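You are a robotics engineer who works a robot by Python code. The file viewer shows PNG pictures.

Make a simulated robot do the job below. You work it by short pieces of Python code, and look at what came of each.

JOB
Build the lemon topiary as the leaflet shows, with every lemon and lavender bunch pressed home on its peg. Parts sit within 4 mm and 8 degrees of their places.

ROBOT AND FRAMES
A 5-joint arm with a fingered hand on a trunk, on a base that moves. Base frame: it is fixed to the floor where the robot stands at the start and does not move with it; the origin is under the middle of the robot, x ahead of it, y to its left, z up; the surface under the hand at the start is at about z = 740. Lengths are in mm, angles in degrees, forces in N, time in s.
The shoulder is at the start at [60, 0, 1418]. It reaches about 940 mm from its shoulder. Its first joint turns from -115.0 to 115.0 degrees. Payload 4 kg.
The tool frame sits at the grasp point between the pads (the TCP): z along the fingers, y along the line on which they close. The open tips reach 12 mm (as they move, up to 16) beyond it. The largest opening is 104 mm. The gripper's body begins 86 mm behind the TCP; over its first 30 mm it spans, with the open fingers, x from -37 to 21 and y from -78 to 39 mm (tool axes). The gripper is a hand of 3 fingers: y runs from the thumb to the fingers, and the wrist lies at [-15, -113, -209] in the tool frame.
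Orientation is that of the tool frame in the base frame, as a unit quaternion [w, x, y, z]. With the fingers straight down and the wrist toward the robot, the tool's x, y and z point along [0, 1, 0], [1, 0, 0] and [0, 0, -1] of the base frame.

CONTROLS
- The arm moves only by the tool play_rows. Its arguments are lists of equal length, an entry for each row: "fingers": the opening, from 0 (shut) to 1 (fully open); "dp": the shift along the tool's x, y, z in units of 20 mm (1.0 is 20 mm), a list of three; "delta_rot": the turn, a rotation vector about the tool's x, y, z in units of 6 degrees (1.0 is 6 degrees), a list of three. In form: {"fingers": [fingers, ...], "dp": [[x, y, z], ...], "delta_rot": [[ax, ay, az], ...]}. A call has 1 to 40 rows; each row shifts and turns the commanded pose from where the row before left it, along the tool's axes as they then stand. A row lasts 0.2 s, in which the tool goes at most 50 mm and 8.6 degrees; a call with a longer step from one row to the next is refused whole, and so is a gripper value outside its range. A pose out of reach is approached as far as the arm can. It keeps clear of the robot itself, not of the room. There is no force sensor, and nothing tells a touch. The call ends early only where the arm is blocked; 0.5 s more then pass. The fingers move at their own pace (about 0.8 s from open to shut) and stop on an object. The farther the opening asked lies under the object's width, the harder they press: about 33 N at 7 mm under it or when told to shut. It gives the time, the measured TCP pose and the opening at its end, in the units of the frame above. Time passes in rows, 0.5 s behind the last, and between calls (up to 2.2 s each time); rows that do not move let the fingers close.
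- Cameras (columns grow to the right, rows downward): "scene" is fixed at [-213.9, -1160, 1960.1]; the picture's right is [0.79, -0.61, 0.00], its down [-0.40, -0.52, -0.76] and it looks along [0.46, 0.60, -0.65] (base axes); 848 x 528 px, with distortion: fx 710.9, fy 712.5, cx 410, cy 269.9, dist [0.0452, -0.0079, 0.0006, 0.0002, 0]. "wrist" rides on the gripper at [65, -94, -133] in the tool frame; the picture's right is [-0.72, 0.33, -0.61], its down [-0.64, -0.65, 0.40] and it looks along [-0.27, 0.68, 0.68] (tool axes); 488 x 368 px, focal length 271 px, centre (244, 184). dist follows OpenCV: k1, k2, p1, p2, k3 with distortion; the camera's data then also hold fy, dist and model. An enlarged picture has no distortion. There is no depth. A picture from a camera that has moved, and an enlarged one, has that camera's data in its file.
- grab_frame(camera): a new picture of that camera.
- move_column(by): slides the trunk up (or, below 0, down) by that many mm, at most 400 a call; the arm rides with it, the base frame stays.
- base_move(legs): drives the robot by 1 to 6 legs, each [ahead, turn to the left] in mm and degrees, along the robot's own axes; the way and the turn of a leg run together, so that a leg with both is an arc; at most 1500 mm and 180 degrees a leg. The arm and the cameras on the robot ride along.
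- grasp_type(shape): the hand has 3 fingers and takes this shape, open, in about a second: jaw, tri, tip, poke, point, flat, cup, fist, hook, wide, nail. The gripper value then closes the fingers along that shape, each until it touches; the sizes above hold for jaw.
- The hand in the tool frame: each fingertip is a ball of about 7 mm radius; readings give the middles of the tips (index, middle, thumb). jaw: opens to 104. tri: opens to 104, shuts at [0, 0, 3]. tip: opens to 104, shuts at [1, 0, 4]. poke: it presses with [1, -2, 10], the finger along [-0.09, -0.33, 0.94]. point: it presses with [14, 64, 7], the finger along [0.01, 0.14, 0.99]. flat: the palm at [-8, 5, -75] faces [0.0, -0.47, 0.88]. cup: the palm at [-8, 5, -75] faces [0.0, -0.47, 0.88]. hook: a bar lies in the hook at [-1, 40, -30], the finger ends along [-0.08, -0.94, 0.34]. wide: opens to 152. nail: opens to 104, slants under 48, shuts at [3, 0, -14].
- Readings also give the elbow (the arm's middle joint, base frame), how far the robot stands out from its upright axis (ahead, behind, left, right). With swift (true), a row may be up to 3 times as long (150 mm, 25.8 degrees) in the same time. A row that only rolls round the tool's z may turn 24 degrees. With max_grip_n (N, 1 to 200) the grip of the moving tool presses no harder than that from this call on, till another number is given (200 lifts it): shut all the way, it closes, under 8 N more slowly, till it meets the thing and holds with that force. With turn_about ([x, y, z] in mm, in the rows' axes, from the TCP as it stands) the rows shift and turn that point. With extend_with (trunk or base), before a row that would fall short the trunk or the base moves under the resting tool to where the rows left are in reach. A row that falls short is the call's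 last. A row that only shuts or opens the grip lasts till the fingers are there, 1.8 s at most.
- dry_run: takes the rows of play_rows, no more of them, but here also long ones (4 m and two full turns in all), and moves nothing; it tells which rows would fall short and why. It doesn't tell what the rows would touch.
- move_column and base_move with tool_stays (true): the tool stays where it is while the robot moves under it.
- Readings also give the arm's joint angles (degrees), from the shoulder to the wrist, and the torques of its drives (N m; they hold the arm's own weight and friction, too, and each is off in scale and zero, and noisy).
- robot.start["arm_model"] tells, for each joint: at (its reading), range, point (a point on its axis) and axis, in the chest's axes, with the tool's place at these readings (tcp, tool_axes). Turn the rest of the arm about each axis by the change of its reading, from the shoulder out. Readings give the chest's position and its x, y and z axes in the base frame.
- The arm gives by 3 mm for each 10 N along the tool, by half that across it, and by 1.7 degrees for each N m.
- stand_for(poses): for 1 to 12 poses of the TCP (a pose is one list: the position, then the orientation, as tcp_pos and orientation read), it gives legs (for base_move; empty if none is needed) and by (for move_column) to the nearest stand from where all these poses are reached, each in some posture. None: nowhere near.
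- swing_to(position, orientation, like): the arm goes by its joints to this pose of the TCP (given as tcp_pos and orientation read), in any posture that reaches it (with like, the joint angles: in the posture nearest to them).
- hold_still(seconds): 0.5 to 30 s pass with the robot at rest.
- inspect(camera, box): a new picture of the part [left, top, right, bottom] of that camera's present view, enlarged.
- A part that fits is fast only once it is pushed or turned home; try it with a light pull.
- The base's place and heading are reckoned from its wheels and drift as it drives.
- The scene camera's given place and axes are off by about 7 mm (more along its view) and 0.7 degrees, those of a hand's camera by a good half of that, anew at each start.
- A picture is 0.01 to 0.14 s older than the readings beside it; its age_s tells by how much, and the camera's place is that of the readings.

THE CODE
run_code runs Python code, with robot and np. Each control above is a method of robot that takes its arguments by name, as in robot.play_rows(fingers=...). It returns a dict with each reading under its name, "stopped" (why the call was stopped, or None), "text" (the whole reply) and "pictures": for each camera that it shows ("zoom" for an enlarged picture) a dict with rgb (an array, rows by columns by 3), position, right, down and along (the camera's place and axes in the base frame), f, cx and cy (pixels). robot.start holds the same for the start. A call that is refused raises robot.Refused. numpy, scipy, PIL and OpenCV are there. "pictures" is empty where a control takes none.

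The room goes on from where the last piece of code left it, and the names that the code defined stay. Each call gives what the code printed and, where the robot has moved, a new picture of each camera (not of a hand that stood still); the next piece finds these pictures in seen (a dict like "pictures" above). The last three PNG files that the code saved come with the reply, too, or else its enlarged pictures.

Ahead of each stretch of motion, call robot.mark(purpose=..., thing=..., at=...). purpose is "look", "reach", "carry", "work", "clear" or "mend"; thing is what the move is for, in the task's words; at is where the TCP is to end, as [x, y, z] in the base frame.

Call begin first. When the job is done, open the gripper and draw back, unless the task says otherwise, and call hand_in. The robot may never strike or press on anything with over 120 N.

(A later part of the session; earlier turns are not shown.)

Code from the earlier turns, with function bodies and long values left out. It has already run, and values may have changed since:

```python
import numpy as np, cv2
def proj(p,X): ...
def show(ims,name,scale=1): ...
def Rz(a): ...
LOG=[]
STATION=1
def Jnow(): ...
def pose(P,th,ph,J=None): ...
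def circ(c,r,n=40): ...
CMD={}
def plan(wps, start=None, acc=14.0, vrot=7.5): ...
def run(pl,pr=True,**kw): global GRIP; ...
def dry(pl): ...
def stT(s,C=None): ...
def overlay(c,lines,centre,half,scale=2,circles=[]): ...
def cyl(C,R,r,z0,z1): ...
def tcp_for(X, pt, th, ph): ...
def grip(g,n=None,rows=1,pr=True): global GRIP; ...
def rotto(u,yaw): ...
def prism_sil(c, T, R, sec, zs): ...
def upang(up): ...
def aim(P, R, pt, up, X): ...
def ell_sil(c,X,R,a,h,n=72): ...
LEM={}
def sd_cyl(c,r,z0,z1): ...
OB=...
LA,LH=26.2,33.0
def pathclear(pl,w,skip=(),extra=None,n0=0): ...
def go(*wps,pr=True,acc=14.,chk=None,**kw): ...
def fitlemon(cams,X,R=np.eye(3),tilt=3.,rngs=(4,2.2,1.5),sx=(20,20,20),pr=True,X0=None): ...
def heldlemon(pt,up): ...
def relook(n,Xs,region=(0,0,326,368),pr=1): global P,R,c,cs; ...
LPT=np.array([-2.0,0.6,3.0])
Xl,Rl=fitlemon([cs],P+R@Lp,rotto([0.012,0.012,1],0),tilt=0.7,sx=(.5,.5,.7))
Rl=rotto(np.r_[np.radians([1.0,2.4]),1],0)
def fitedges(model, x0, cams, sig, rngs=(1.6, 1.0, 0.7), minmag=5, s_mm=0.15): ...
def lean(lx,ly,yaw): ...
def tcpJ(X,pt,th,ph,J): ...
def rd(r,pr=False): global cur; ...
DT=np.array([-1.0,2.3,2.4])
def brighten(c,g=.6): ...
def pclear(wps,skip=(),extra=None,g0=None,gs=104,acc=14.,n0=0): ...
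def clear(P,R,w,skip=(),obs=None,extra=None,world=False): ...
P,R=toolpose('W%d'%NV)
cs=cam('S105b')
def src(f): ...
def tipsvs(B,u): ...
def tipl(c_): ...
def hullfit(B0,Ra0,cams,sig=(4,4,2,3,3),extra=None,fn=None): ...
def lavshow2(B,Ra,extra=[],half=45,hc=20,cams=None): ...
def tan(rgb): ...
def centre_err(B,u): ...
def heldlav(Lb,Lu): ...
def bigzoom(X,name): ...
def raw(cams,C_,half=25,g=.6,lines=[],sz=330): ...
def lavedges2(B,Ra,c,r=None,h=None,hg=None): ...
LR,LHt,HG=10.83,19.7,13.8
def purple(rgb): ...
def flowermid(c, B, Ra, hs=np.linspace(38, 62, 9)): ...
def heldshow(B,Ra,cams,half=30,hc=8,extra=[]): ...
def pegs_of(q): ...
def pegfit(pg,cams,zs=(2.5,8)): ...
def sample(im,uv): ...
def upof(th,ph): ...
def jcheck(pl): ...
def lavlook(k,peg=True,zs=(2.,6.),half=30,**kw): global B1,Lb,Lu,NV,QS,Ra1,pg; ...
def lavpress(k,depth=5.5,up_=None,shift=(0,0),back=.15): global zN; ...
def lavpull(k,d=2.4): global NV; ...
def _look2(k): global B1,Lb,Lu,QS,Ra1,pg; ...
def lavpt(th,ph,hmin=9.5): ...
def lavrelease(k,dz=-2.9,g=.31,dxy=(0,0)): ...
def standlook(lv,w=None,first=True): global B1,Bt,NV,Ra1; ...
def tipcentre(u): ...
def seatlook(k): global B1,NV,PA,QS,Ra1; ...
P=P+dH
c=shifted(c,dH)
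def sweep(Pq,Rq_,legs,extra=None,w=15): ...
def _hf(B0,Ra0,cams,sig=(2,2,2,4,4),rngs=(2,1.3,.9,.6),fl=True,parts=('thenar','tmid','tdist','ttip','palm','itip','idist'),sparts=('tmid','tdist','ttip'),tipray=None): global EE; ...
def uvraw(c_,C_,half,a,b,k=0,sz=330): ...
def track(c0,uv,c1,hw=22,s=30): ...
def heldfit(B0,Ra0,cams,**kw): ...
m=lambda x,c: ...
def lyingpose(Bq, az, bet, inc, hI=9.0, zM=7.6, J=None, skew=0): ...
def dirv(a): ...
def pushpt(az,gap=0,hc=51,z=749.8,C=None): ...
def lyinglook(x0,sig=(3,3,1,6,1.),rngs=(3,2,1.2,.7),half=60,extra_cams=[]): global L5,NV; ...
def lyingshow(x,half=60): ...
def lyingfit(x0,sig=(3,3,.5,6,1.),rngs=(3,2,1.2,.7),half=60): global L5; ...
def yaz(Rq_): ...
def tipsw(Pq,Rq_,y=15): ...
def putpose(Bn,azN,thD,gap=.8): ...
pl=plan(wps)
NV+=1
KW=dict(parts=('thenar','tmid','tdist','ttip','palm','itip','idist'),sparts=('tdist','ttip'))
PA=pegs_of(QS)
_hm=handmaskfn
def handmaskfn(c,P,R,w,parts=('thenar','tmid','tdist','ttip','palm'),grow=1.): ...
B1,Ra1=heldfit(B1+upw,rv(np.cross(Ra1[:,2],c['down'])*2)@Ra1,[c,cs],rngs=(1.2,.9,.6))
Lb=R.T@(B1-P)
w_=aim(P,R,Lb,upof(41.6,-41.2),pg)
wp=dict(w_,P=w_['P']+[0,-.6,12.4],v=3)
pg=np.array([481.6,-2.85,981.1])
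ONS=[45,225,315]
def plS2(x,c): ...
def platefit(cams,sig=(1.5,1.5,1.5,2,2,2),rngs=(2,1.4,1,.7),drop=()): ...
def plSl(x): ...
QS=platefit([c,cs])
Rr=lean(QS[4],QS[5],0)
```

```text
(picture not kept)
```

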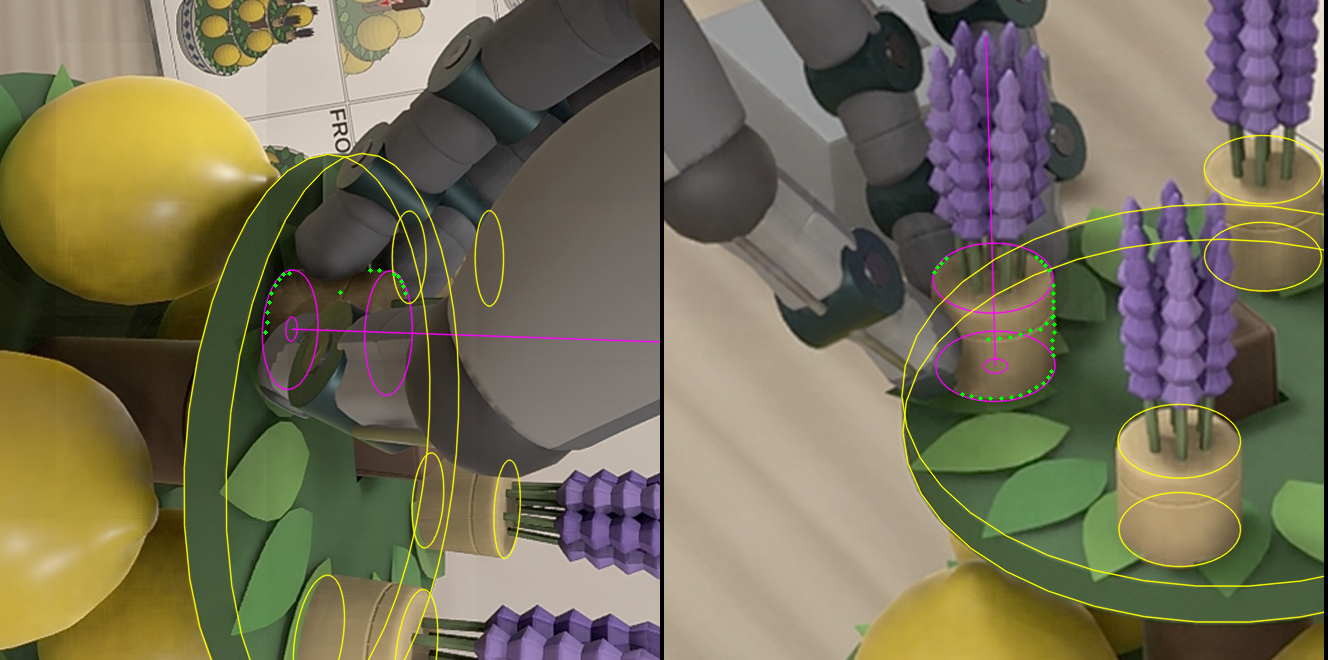

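```python
lavrelease(135,dz=-3.0,g=.34,dxy=(-.1,2.2));ONS=[45,135,225,315]
KW=dict(parts=('thenar','tmid','tdist','ttip','palm','itip','idist'),sparts=('tdist','ttip'));seatlook(135)
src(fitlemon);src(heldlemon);print(LPT,LA,LH,LEM[(0,0)])
```

```text
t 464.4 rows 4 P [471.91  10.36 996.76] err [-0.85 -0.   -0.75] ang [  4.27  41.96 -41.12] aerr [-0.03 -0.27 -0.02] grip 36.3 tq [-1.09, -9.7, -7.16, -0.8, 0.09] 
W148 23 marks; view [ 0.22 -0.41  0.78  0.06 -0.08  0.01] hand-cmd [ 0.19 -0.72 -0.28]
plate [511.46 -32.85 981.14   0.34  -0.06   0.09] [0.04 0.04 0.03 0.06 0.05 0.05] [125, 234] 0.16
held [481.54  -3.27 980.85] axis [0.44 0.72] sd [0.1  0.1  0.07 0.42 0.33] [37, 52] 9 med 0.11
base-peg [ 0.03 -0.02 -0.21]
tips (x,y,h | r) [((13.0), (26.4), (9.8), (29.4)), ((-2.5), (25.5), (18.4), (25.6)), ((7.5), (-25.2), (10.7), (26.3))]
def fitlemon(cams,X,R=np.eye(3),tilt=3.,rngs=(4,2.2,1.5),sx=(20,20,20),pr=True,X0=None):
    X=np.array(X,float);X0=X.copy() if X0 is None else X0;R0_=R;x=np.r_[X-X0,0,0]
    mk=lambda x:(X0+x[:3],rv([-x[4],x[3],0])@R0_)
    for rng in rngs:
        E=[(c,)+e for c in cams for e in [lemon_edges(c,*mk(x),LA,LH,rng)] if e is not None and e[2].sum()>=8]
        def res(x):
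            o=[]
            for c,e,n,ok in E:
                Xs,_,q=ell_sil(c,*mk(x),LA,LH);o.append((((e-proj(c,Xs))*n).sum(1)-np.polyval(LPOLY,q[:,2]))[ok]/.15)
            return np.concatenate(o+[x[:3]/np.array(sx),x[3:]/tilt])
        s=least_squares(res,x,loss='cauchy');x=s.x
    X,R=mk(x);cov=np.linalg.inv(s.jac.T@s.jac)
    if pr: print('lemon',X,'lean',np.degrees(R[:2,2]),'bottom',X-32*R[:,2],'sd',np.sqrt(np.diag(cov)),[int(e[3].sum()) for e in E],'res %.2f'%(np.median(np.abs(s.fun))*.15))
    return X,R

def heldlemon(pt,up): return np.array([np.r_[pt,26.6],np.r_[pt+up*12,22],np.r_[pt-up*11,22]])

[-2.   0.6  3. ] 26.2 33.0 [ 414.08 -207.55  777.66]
at 464 s; pictures: scene, wrist, t.png, a.png
```

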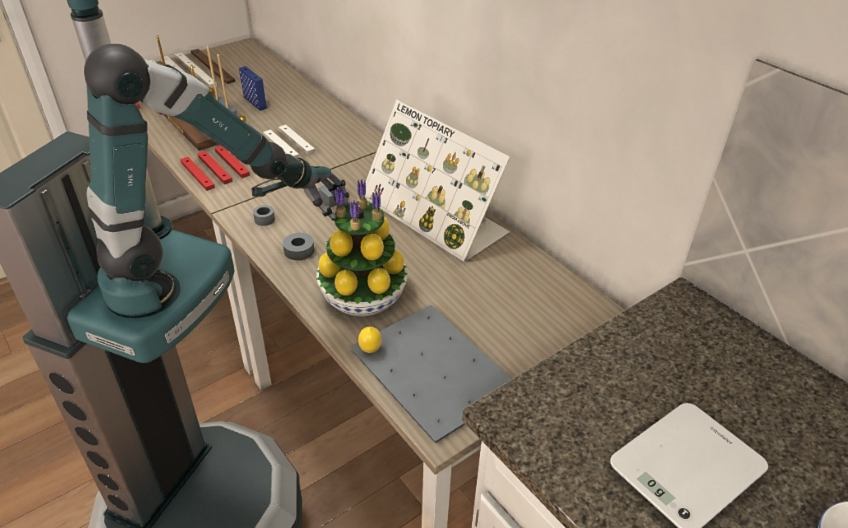

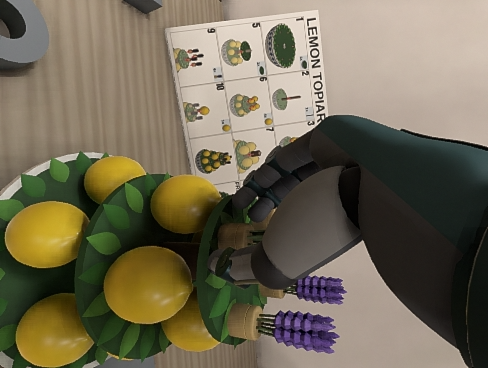

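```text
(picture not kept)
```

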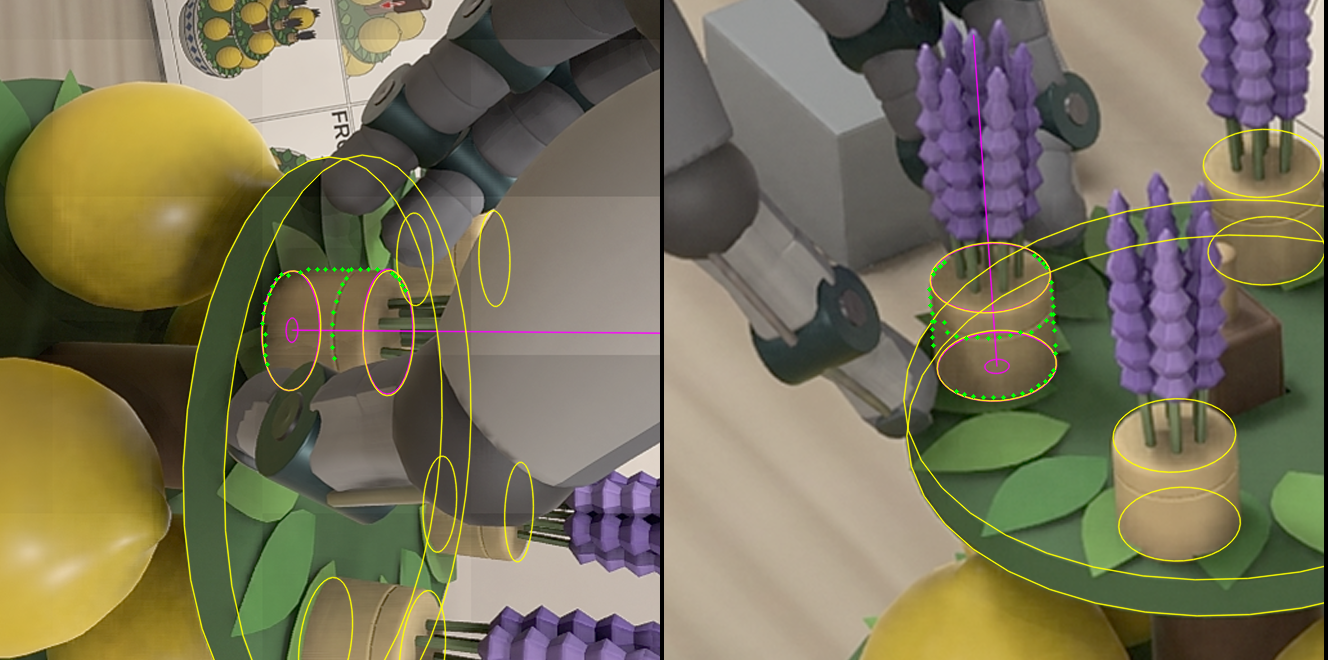

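```python
for k in PA: OB['A%d'%k]=sd_cyl(PA[k][:2].copy(),10.5,981,1053)
PT=np.array([511.2,-33.0,996.5]);Jw=Jnow()+stT(STATION)[1][:2]
obsA={n:OB[n] for n in OB if n.startswith('A') and n[1].isdigit()}
Lc0=np.array([-1.5,-.6,2.6])-DT*0
res_=[]
for th in(47,50,53,56,59):
    for ph in(-12,-9,-6,-3,0,3,6):
        up=upof(th,ph)
        for dz in(0,4):
            ptT=np.array([-2.5,-.5,3.5])-up*dz
            Pq,Rq_=tcpJ(PT+[0,0,31.2],ptT,th,ph,Jw)
            cl=[clear(Pq+[0,0,z],Rq_,w,obs=obsA,world=True) for z,w in((-4,46),(0,46),(12,46),(0,58),(15,58))]
            res_.append((min(q[0][0] for q in cl),th,ph,dz,round(yaz(Rq_),1),[q[0] for q in cl][:2]))
for l in sorted(res_,reverse=True)[:10]: print(l)
print(LPT,[ (l['t'],l['grip_width'],l['fingertips']) for l in LOG if 40<l.get('grip_width',0)<50 and l['t']<330][-3:])
```

```text
(3.4, 59, -6, 4, np.float64(1.4), [(3.4, 'A45', 'itip'), (3.4, 'A45', 'itip')])
(3.4, 59, -6, 0, np.float64(1.4), [(3.4, 'A45', 'itip'), (3.4, 'A45', 'itip')])
(3.4, 56, -6, 4, np.float64(1.3), [(3.4, 'A45', 'itip'), (3.4, 'A45', 'itip')])
(3.4, 56, -6, 0, np.float64(1.3), [(3.4, 'A45', 'itip'), (3.4, 'A45', 'itip')])
(3.4, 53, -6, 4, np.float64(1.3), [(3.4, 'A45', 'idist'), (3.4, 'A45', 'idist')])
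(3.4, 53, -6, 0, np.float64(1.3), [(3.4, 'A45', 'idist'), (3.4, 'A45', 'idist')])
(3.0, 50, -6, 4, np.float64(1.3), [(3.0, 'A45', 'imid'), (3.1, 'A45', 'imid')])
(3.0, 50, -6, 0, np.float64(1.3), [(3.0, 'A45', 'imid'), (3.0, 'A45', 'imid')])
(2.7, 59, -3, 4, np.float64(-1.3), [(2.7, 'A315', 'mtip'), (2.7, 'A315', 'mtip')])
(2.7, 59, -3, 0, np.float64(-1.3), [(2.7, 'A315', 'mtip'), (2.7, 'A315', 'mtip')])
[-2.   0.6  3. ] [(302.9, 43.2, [[5.9, 28.4, 4.3], [-12.9, 26.8, 3.7], [0.0, -31.3, 3.3]]), (303.7, 42.0, [[6.4, 28.9, 4.0], [-11.7, 27.4, 4.1], [0.0, -31.3, 3.3]]), (310.4, 49.9, [[5.3, 31.8, 4.1], [-10.7, 32.1, 3.8], [0.0, -32.2, 2.7]])]
at 464 s; pictures: none, as the robot has not moved
```

```python
th,ph=54,-5;LPT2=np.array([-3.3,.8,3.2])
Pg,Rg=tcp_for(LEM[(0,0)],LPT2,th,ph)
wps=[dict(d=[-7,8,22],b=10,v=16,g=.4),dict(d=[-38,28,42],b=30,v=28),dict(P=[410,-70,1060],th=th,ph=-18,b=60,g=.62),dict(P=Pg+[-8,-4,150],ph=ph,b=70),dict(P=Pg+[0,0,52],v=24)]
cl=pclear(wps,skip=['tray'],n0=1);print(cl);pl=plan(wps);print(len(pl),jcheck(pl),dry(pl));assert cl[0][0]>4
robot.mark(purpose='reach',thing='lemon',at=Pg.tolist());go(*wps)
NV+=1;relook(NV,LEM[(0,0)],region=(0,0,488,368));Xl,Rl=fitlemon([c,cs],LEM[(0,0)],tilt=2.,sx=(3,3,1.5))
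show([overlay(c_,[ell_sil(c_,Xl,Rl,LA+.3,LH+.3)[0]]+tipl(c_),Xl,h,330/h) for c_,h in((c,260),(cs,170))],'a.png');print(R.T@(Xl-P))
```

```text
[(0.5, 'A225', 'idist', 71, 142), (2.5, 'A135', 'mtip', 40, 142), (10.0, 'smallplate', 'itip', 1, 142), (23.5, 'A45', 'mtip', 1, 142), (25.3, 'lem00', 'ttip', 141, 142)]
19 (True, array([-68., -11., 134., -21., -41., 309.]), array([-33.,  31., 140.,  15.,  -5., 343.])) every row is in reach
Traceback (most recent call last):
  File "code283", line 4, in <module>
    cl=pclear(wps,skip=['tray'],n0=1);print(cl);pl=plan(wps);print(len(pl),jcheck(pl),dry(pl));assert cl[0][0]>4
                                                                                                      ^^^^^^^^^^
AssertionError
at 464 s; pictures: scene, wrist
```

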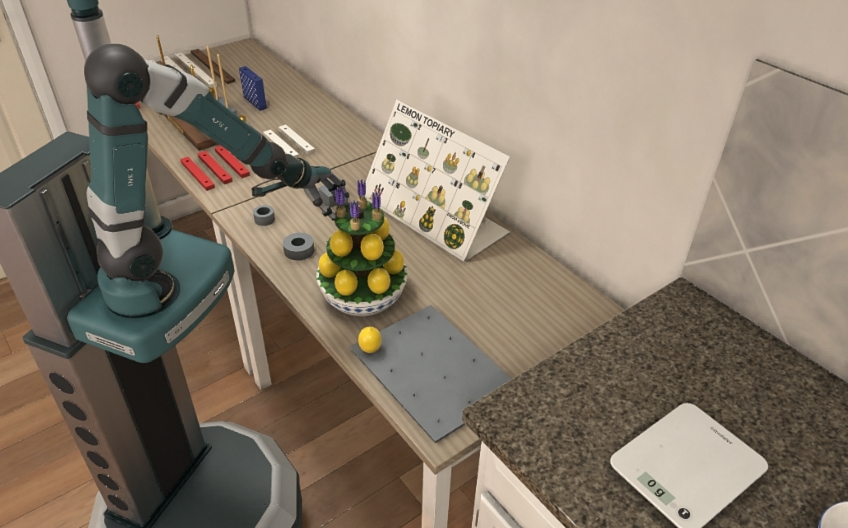

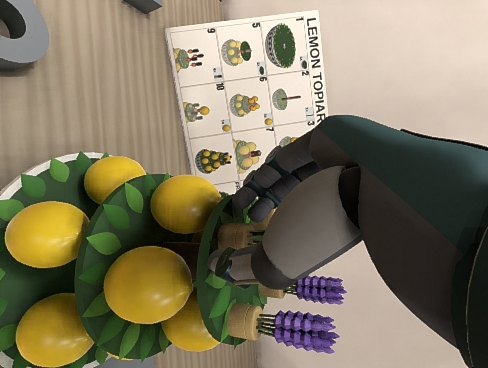

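```python
wps=[dict(d=[-10,12,30],b=12,v=18,g=.4),dict(d=[-22,14,62],th=50,b=30,v=28),dict(P=[420,-105,1088],th=th,ph=-16,b=50),dict(P=Pg+[-8,-4,170],ph=ph,b=70,g=.62),dict(P=Pg+[0,0,52],v=24)]
cl=pclear(wps,skip=['tray'],n0=1);print(cl);pl=plan(wps);print(len(pl),jcheck(pl),dry(pl));assert cl[0][0]>5
robot.mark(purpose='reach',thing='lemon',at=Pg.tolist());go(*wps)
NV+=1;relook(NV,LEM[(0,0)],region=(0,0,488,368));Xl,Rl=fitlemon([c,cs],LEM[(0,0)],tilt=2.,sx=(3,3,1.5))
show([overlay(c_,[ell_sil(c_,Xl,Rl,LA+.3,LH+.3)[0]]+tipl(c_),Xl,h,330/h) for c_,h in((c,260),(cs,170))],'a.png');print(R.T@(Xl-P))
```

```text
[(10.0, 'smallplate', 'itip', 1, 152), (11.1, 'A135', 'ttip', 1, 152), (23.6, 'A45', 'mtip', 1, 152), (24.4, 'A225', 'itip', 64, 152), (25.3, 'lem00', 'ttip', 151, 152)]
20 (True, array([-67.,  -9., 130., -21., -41., 322.]), array([-33.,  31., 138.,  23.,  -5., 364.])) every row is in reach
t 468.9 rows 20 P [ 416.71 -200.77  830.73] err [ 0.73 -0.36 -1.97] ang [-26.39  53.96  -4.62] aerr [ 0.02 -0.04  0.38] grip 63.0 tq [-1.19, -14.32, -4.89, -0.66, 0.07] 
W149 1 marks; view [ 0.62  0.62  0.7   0.02 -0.04  0.02] hand-cmd [ 2.18  0.1  -0.72]
lemon [ 414.29 -207.23  777.64] lean [ 0.42 -0.05] bottom [ 414.05 -207.21  745.64] sd [0.04 0.03 0.05 0.31 0.27] [61, 72] res 0.08
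[-1.46 -0.11 54.48]
at 469 s; pictures: scene, wrist, t.png, a.png
```

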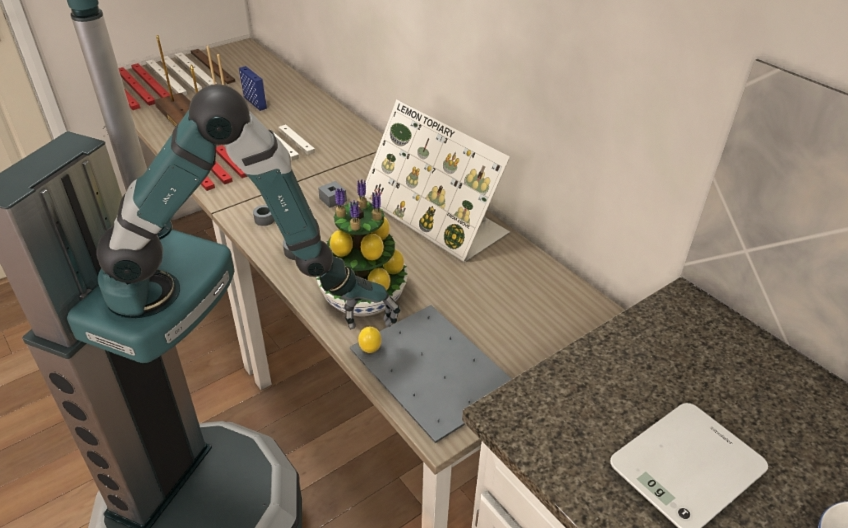

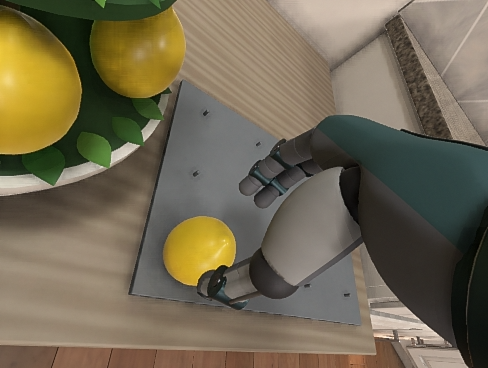

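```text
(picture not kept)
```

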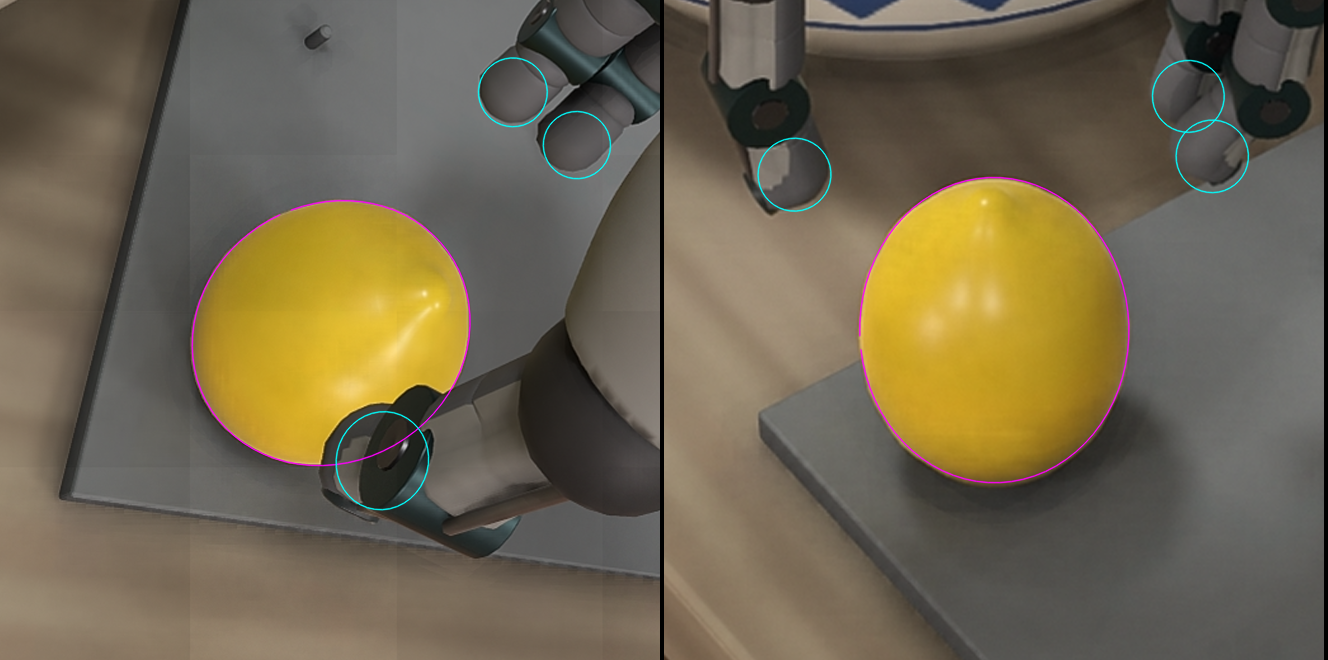

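```python
LEM[(0,0)]=Xl.copy();Pg,Rg=tcp_for(Xl,LPT2,th,ph);Pg=Pg+[-.6,.2,0]
wps=[dict(P=Pg,v=16)];cl=pclear(wps,skip=['tray']);print(cl);assert cl[0][0]>1.5
go(*wps);grip(0,15,rows=2)
NV+=1;relook(NV,Xl,region=(0,0,488,368));Xl,Rl=fitlemon([c,cs],Xl,tilt=2.,sx=(2,2,1.5));Lc=R.T@(Xl-P);Lu=R.T@Rl[:,2];print(Lc,Lc-DT,upang(Lu))
show([overlay(c_,[ell_sil(c_,Xl,Rl,LA+.3,LH+.3)[0]]+tipl(c_),Xl,h,330/h) for c_,h in((c,260),(cs,170))],'a.png')
del OB['lem00']
```

```text
[(4.6, 'lem00', 'ttip', 12, 14), (28.2, 'table', 'itip', 13, 14), (65.0, 'bowl', 'iprox', 13, 14), (68.0, 'bigplate', 'cam', 13, 14), (70.4, 'on208', 'cam', 13, 14)]
t 470.2 rows 4 P [ 415.46 -200.8   779.73] err [-0.18 -0.91 -0.95] ang [-26.34  54.11  -4.7 ] aerr [0.01 0.11 0.3 ] grip 63.0 tq [-1.11, -15.68, -3.81, -0.74, 0.1] 
t 471.8 grip 44.7 [[6.0, 27.5, 3.7], [-10.8, 31.1, 3.9], [0.5, -30.6, 2.5]] None
W150 1 marks; view [ 0.69  1.34  0.5   0.03 -0.03  0.05] hand-cmd [1.47 1.46 0.37]
lemon [ 415.32 -208.15  777.71] lean [ 0.14 -1.48] bottom [ 415.23 -207.32  745.73] sd [0.04 0.04 0.06 0.34 0.35] [36, 70] res 0.08
[-5.6   2.07  3.56] [-4.6  -0.23  1.16] (np.float64(53.26183119450758), np.float64(-6.740099619402091))
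at 472 s; pictures: scene, wrist, t.png, a.png
```

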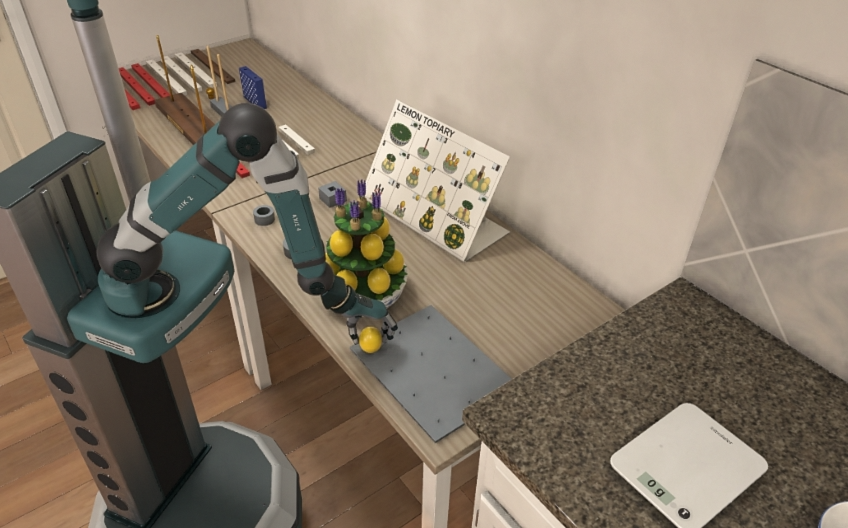

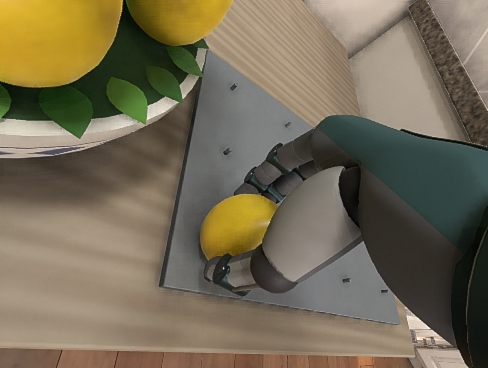

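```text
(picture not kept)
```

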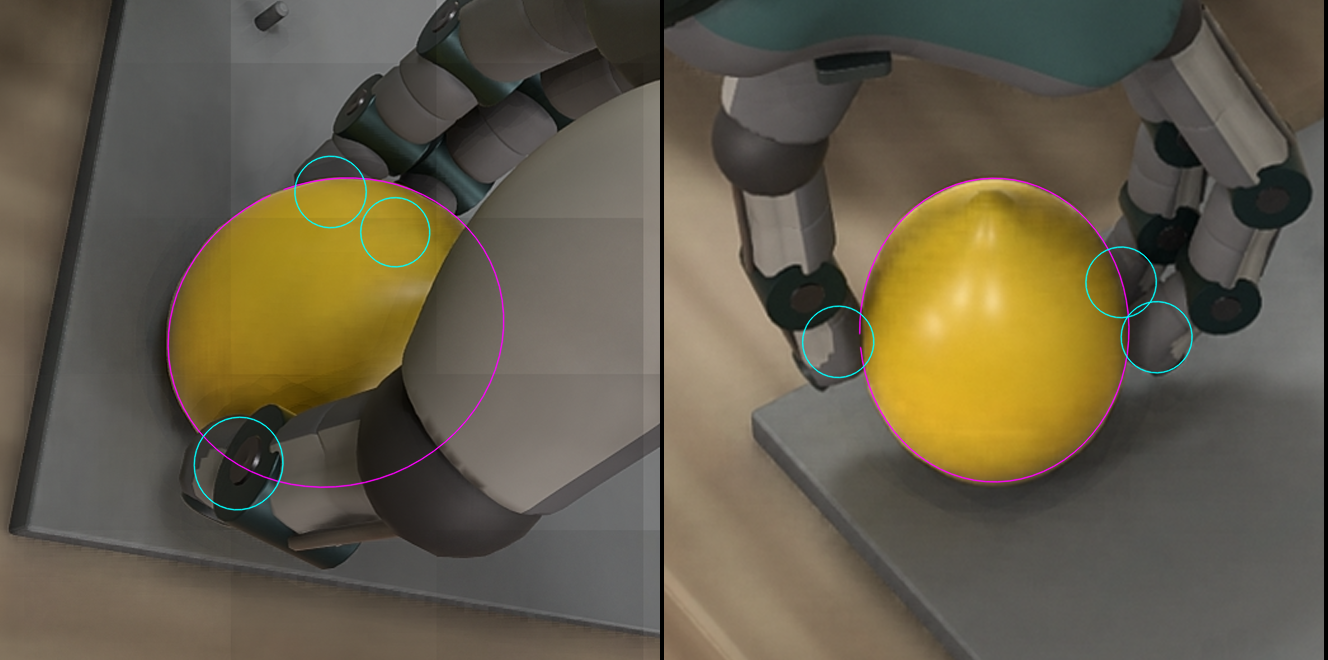

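```python
xw=R[:,0].copy();xw[2]=0;Pn=CMD['P']-2.9*xw
robot.mark(purpose='mend',thing='lemon',at=Pn.tolist())
t,f=CMD['th'],CMD['ph'];run([pose(CMD['P'],t,f)+(.56,t,f),pose((CMD['P']+Pn)/2,t,f)+(.56,t,f),pose(Pn,t,f)+(.56,t,f),pose(Pn,t,f)+(.56,t,f)]);grip(0,15,rows=2)
NV+=1;relook(NV,Xl,region=(0,0,488,368));Xl,Rl=fitlemon([c,cs],LEM[(0,0)],tilt=2.,sx=(2,2,1.5));Lc=R.T@(Xl-P);Lu=R.T@Rl[:,2];print(Lc,Lc-DT,upang(Lu))
show([overlay(c_,[ell_sil(c_,Xl,Rl,LA+.3,LH+.3)[0]]+tipl(c_),Xl,h,330/h) for c_,h in((c,260),(cs,170))],'a.png')
```

```text
t 473.4 rows 4 P [ 414.59 -202.64  780.01] err [ 0.1  -0.09 -0.67] ang [-26.68  54.08  -4.89] aerr [0.05 0.08 0.11] grip 58.2 tq [-0.73, -15.98, -3.64, -0.73, 0.04] 
t 474.7 grip 44.7 [[6.1, 29.3, 4.2], [-11.3, 28.7, 4.6], [-0.2, -30.4, 3.6]] None
W151 1 marks; view [ 0.74  1.23  0.65  0.03 -0.04  0.05] hand-cmd [1.02 1.05 0.07]
lemon [ 415.7  -208.    777.99] lean [1.56 0.05] bottom [ 414.83 -208.02  746.01] sd [0.05 0.05 0.06 0.37 0.35] [39, 71] res 0.11
[-2.06  2.55  2.81] [-1.06  0.25  0.41] (np.float64(52.67888943716767), np.float64(-3.5390831623309564))
at 475 s; pictures: scene, wrist, t.png, a.png
```

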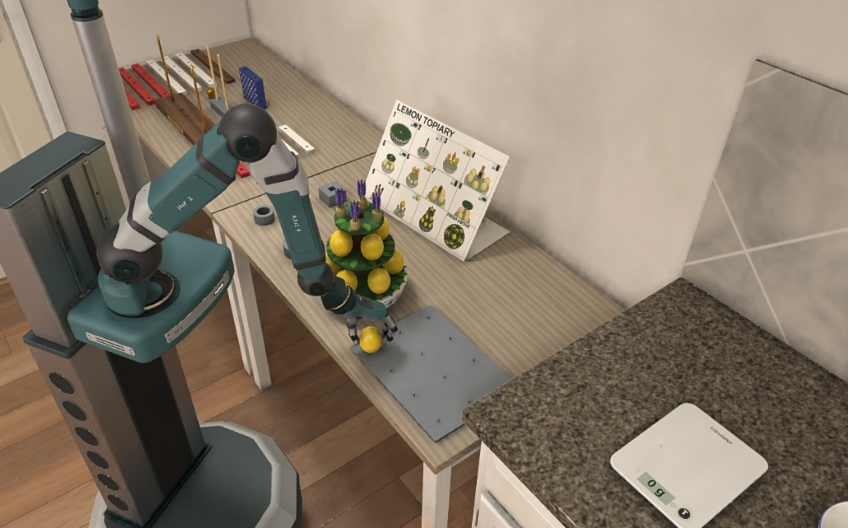

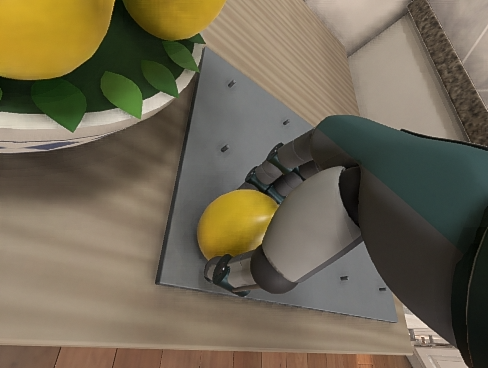

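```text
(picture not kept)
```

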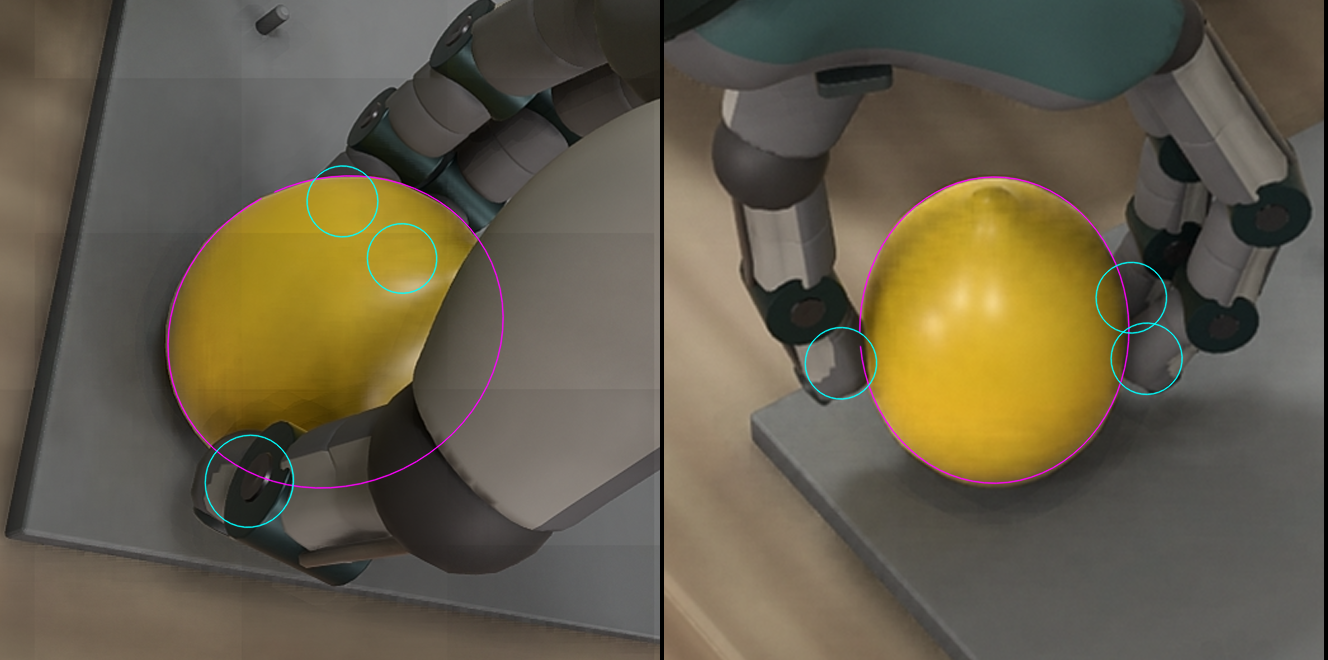

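```python
Lu=R.T@np.array([0.01,0,1.]);Lc=np.array([-2.1,2.0,2.8])
thc,phc=53.5,-5.5
Ph,Rh=tcp_for(np.r_[PT[:2],1076],Lc,thc,phc)
wps=[dict(d=[0,0,150],b=70,v=32),dict(P=[440,-150,1100],th=thc,ph=phc,b=70),dict(P=Ph+[-6,-10,30],b=24,v=28),dict(P=Ph,v=14)]
cl=pclear(wps,skip=['tray','table'],extra=heldlemon(Lc,Lu),g0=.44,gs=104);
def pclear2(wps,w,extra,skip):
    return pathclear(plan([dict(w_,v=4) for w_ in wps]),w,skip,extra)
cl=pclear2(wps,46,heldlemon(Lc,Lu),['tray','table']);print(cl);pl=plan(wps);print(len(pl),jcheck(pl),dry(pl));assert cl[0][0]>7
robot.mark(purpose='carry',thing='lemon',at=(Ph-[0,0,48]).tolist());go(*wps)
NV+=1;relook(NV,PT+[0,0,45],region=(0,0,488,368));Xl,Rl=fitlemon([c,cs],P+R@Lc,rotto(R@Lu,0),tilt=2.,sx=(1.5,1.5,1.5));Lc=R.T@(Xl-P);print(Lc,upang(R.T@Rl[:,2]))
pol=lambda q:[(l,(0,255,255)) for l in cyl(np.r_[q[:2],996.5],np.eye(3),2.8,0,14)]
show([overlay(brighten(c_,.75),[ell_sil(c_,Xl,Rl,LA+.3,LH+.3)[0]]+pol(PT),Xl-[0,0,38],h,330/h) for c_,h in((c,250),(cs,190))],'a.png')
```

```text
[(11.4, 'A225', 'held', 117), (11.8, 'A135', 'held', 117), (11.8, 'A315', 'held', 117)]
17 (True, array([-57.,  -3., 116., -27.,  -6., 338.]), array([-33.,  39., 135.,  27.,  -5., 434.])) every row is in reach
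t 478.5 rows 17 P [ 506.81  -25.73 1076.72] err [-1.73  0.53 -1.98] ang [-2.78 53.53 -5.17] aerr [0.15 0.03 0.33] grip 43.4 tq [-1.16, -10.41, -8.35, -0.78, 0.11] 
W152 23 marks; view [ 0.07 -0.36  1.39 -0.06 -0.17 -0.02] hand-cmd [-0.61  0.11  0.25]
lemon [ 510.49  -32.58 1077.09] lean [ 0.34 -0.61] bottom [ 510.3   -32.24 1045.09] sd [0.05 0.05 0.06 0.39 0.4 ] [38, 62] res 0.09
[-1.86  1.83  1.95] (np.float64(52.95771592998601), np.float64(-6.279928978915347))
at 479 s; pictures: scene, wrist, t.png, a.png
```

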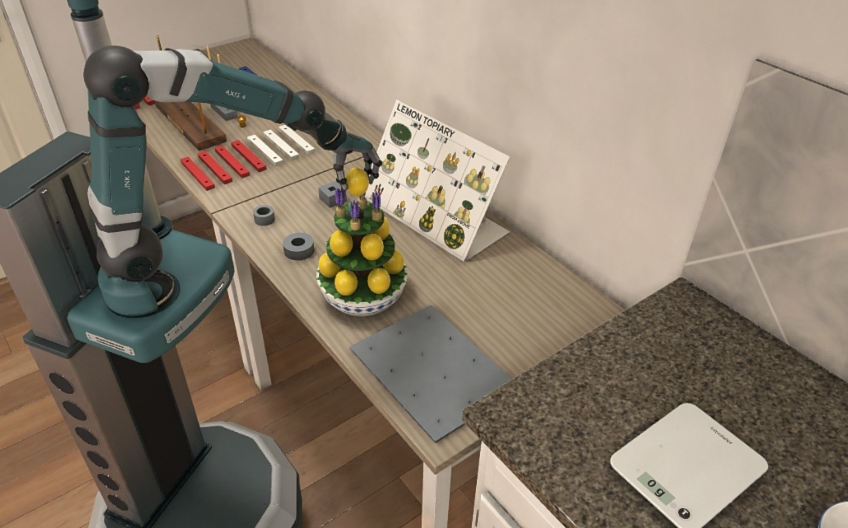

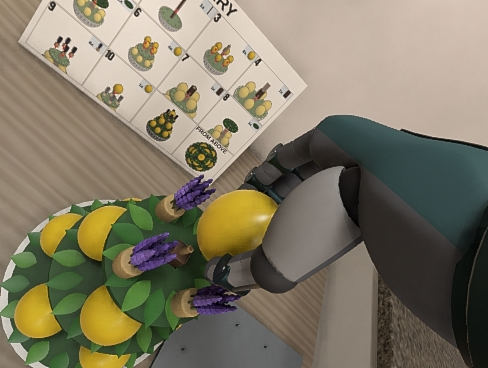

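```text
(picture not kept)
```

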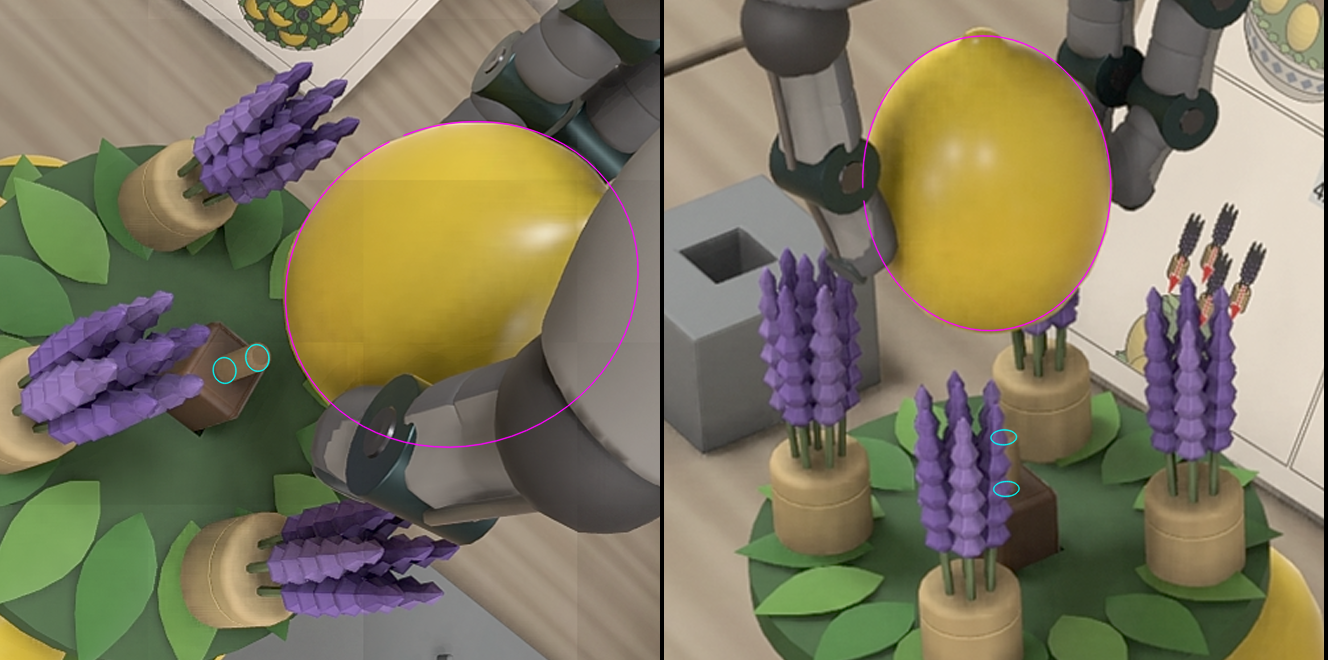

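```python
def pm(q,c):
    T=np.r_[q,996.5];s=prism_sil(c,T,np.eye(3),circ([0,0,0],2.8)[:,:2],np.linspace(3,11,7))
    if np.linalg.norm(c['position']-T)>600: s=[max(s,key=lambda X:proj(c,X)[:,0].mean())]
    X=np.vstack(s);return X,np.tile([0,0,1.],(len(X),1))
q,sd,n,med=fitedges(pm,PT[:2],[brighten(c),brighten(cs)],np.array([2,2.]),rngs=(1.3,.9,.6),minmag=2);print(q,sd,n,med);PT[:2]=q
QS=platefit([c,cs]);PA=pegs_of(QS)
for k in PA: OB['A%d'%k]=sd_cyl(PA[k][:2].copy(),10.5,981,1053)
show(raw([c,cs],PT+[0,0,8],16,lines=pol(PT)),'a.png')
for ph_ in(-4,-5,-6,-7):
    w_=aim(P,R,Lc,upof(53.4,ph_),PT+[0,0,31.3]);print(ph_,pclear([dict(w_,P=w_['P']+[0,0,36]),dict(P=w_['P']-[0,0,5])],g0=.44,gs=104,skip=['tray','polepeg','pole'])[:3] if False else [clear(w_['P']+pose(w_['P'],w_['th'],w_['ph'])[1]@DT+[0,0,z],pose(w_['P'],w_['th'],w_['ph'])[1],44,skip=['tray','polepeg','pole'])[:2] for z in(0,15)])
```

```text
[510.69 -32.45] [0.09 0.11] [14, 7] 0.12020658792849187
plate [511.3  -32.76 981.09   0.49  -0.05  -0.  ] [0.03 0.03 0.04 0.03 0.06 0.06] [181, 235] 0.16
-4 [[(1.7, 'A315', 'mtip'), (5.8, 'A45', 'itip')], [(1.7, 'A315', 'mtip'), (5.8, 'A45', 'itip')]]
-5 [[(2.2, 'A315', 'mtip'), (5.3, 'A45', 'idist')], [(2.2, 'A315', 'mtip'), (5.3, 'A45', 'idist')]]
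-6 [[(2.6, 'A315', 'mtip'), (4.7, 'A45', 'idist')], [(2.6, 'A315', 'mtip'), (4.7, 'A45', 'idist')]]
-7 [[(3.0, 'A315', 'mtip'), (4.0, 'A45', 'imid')], [(3.0, 'A315', 'mtip'), (4.2, 'A45', 'idist')]]
at 479 s; pictures: a.png
```

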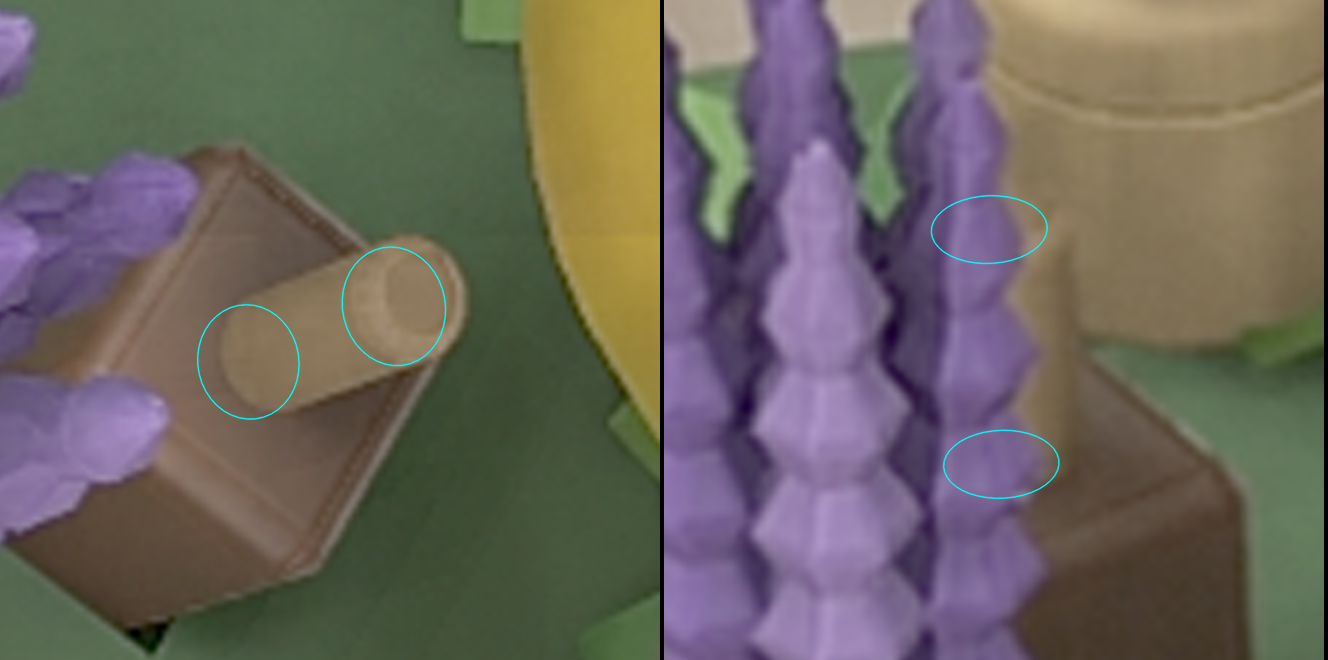

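```python
q,sd,n,med=fitedges(pm,[511.65,-33.05],[brighten(c),brighten(cs)],np.array([.5,.5]),rngs=(.5,.4),minmag=1.5);print(q,sd,n,med);PT[:2]=q
show(raw([c,cs],PT+[0,0,8],16,lines=pol(PT),sz=220),'b.png');assert np.linalg.norm(q-[511.65,-33.05])<.7
Lu=upof(53.3,-6.2);w_=aim(P,R,Lc,upof(53.4,-7.),PT+[0,0,31.3]);Rq_=pose(w_['P'],w_['th'],w_['ph'])[1]
print([clear(w_['P']+Rq_@DT+[0,0,z],Rq_,44,skip=['tray','polepeg','pole'])[:2] for z in(0,15)])
robot.mark(purpose='carry',thing='lemon',at=(w_['P']+[0,0,18]).tolist())
go(dict(w_,P=w_['P']+[0,0,42],v=6,b=2),dict(P=w_['P']+[0,0,18],v=7),acc=8)
def toplook():
    global NV,Xl,Rl,Lc,QS,PA
    NV+=1;relook(NV,PT+[0,0,30],region=(0,0,488,368));Xl,Rl=fitlemon([c,cs],P+R@Lc,rotto(R@Lu,0),tilt=2.,sx=(1.5,1.5,1.5),rngs=(2.5,1.8,1.3));Lc=R.T@(Xl-P)
    QS=platefit([c,cs]);print('centre-peg',Xl-PT,'in tool',Lc,np.round(upang(R.T@Rl[:,2]),1),'grip',cur['grip_width'])
    show([overlay(brighten(c_,.75),[ell_sil(c_,Xl,Rl,LA+.3,LH+.3)[0]]+pol(PT)+[(l,(255,255,0)) for l in plSl(QS)],Xl-[0,0,15],h,330/h) for c_,h in((c,290),(cs,190))],'a.png')
toplook()
```

```text
[511.79 -33.14] [0.11 0.11] [14, 7] 0.1222138351774972
[[(2.3, 'A315', 'mtip'), (5.2, 'A45', 'idist')], [(2.3, 'A315', 'mtip'), (5.2, 'A45', 'idist')]]
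t 480.2 rows 6 P [ 509.67  -27.74 1046.75] err [-0.13 -0.92 -0.63] ang [-2.83 53.48 -7.14] aerr [ 0.04 -0.08  0.05] grip 43.4 tq [-1.39, -11.36, -8.15, -0.77, 0.11] 
W153 21 marks; view [ 0.18 -0.35  0.56  0.01 -0.08 -0.06] hand-cmd [-0.07 -0.68 -0.26]
lemon [ 512.3   -33.85 1045.23] lean [0.64 1.48] bottom [ 511.95  -34.68 1013.24] sd [0.06 0.05 0.07 0.42 0.46] [35, 50] res 0.10
plate [511.28 -32.8  981.     0.45  -0.06  -0.03] [0.03 0.03 0.04 0.04 0.06 0.06] [177, 216] 0.16
centre-peg [ 0.52 -0.71 48.73] in tool [-1.8   1.76  2.01] [52.9 -4.6] grip 43.4
at 480 s; pictures: scene, wrist, b.png, t.png, a.png
```

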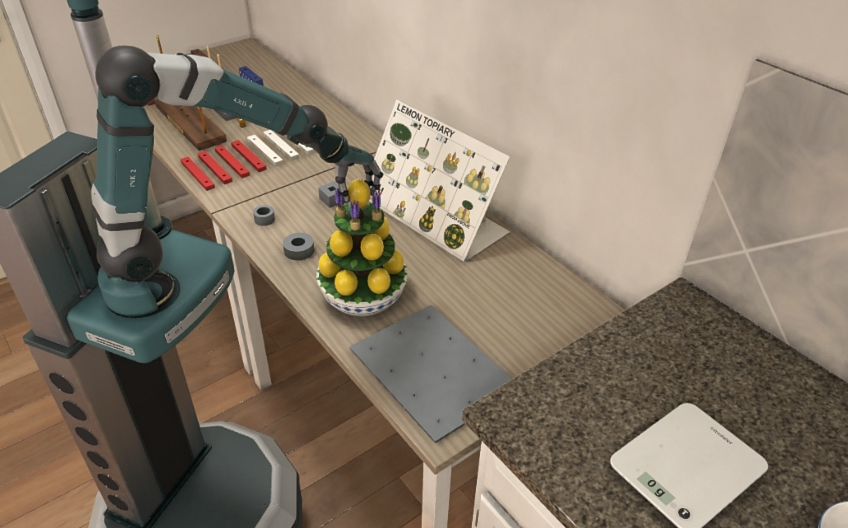

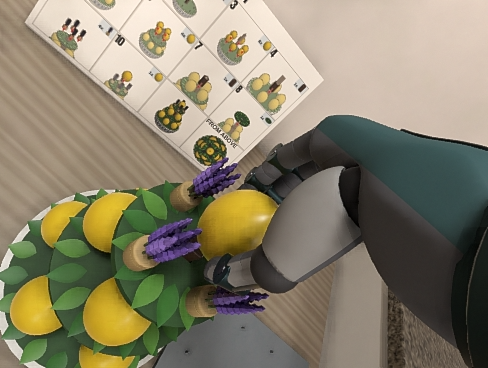

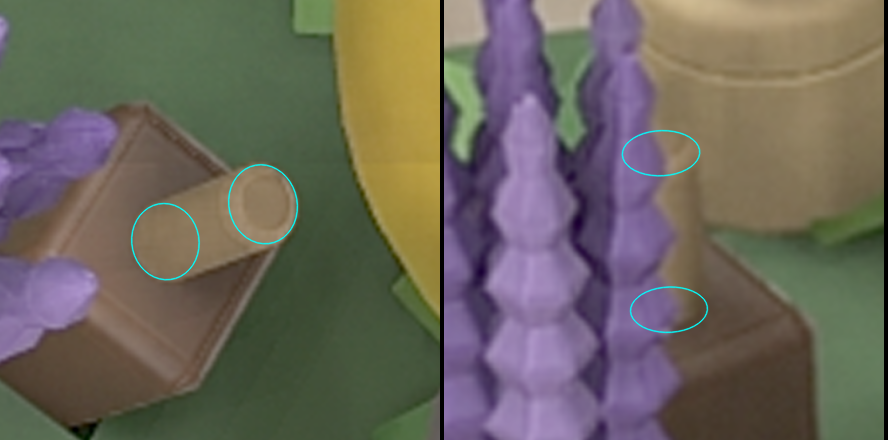

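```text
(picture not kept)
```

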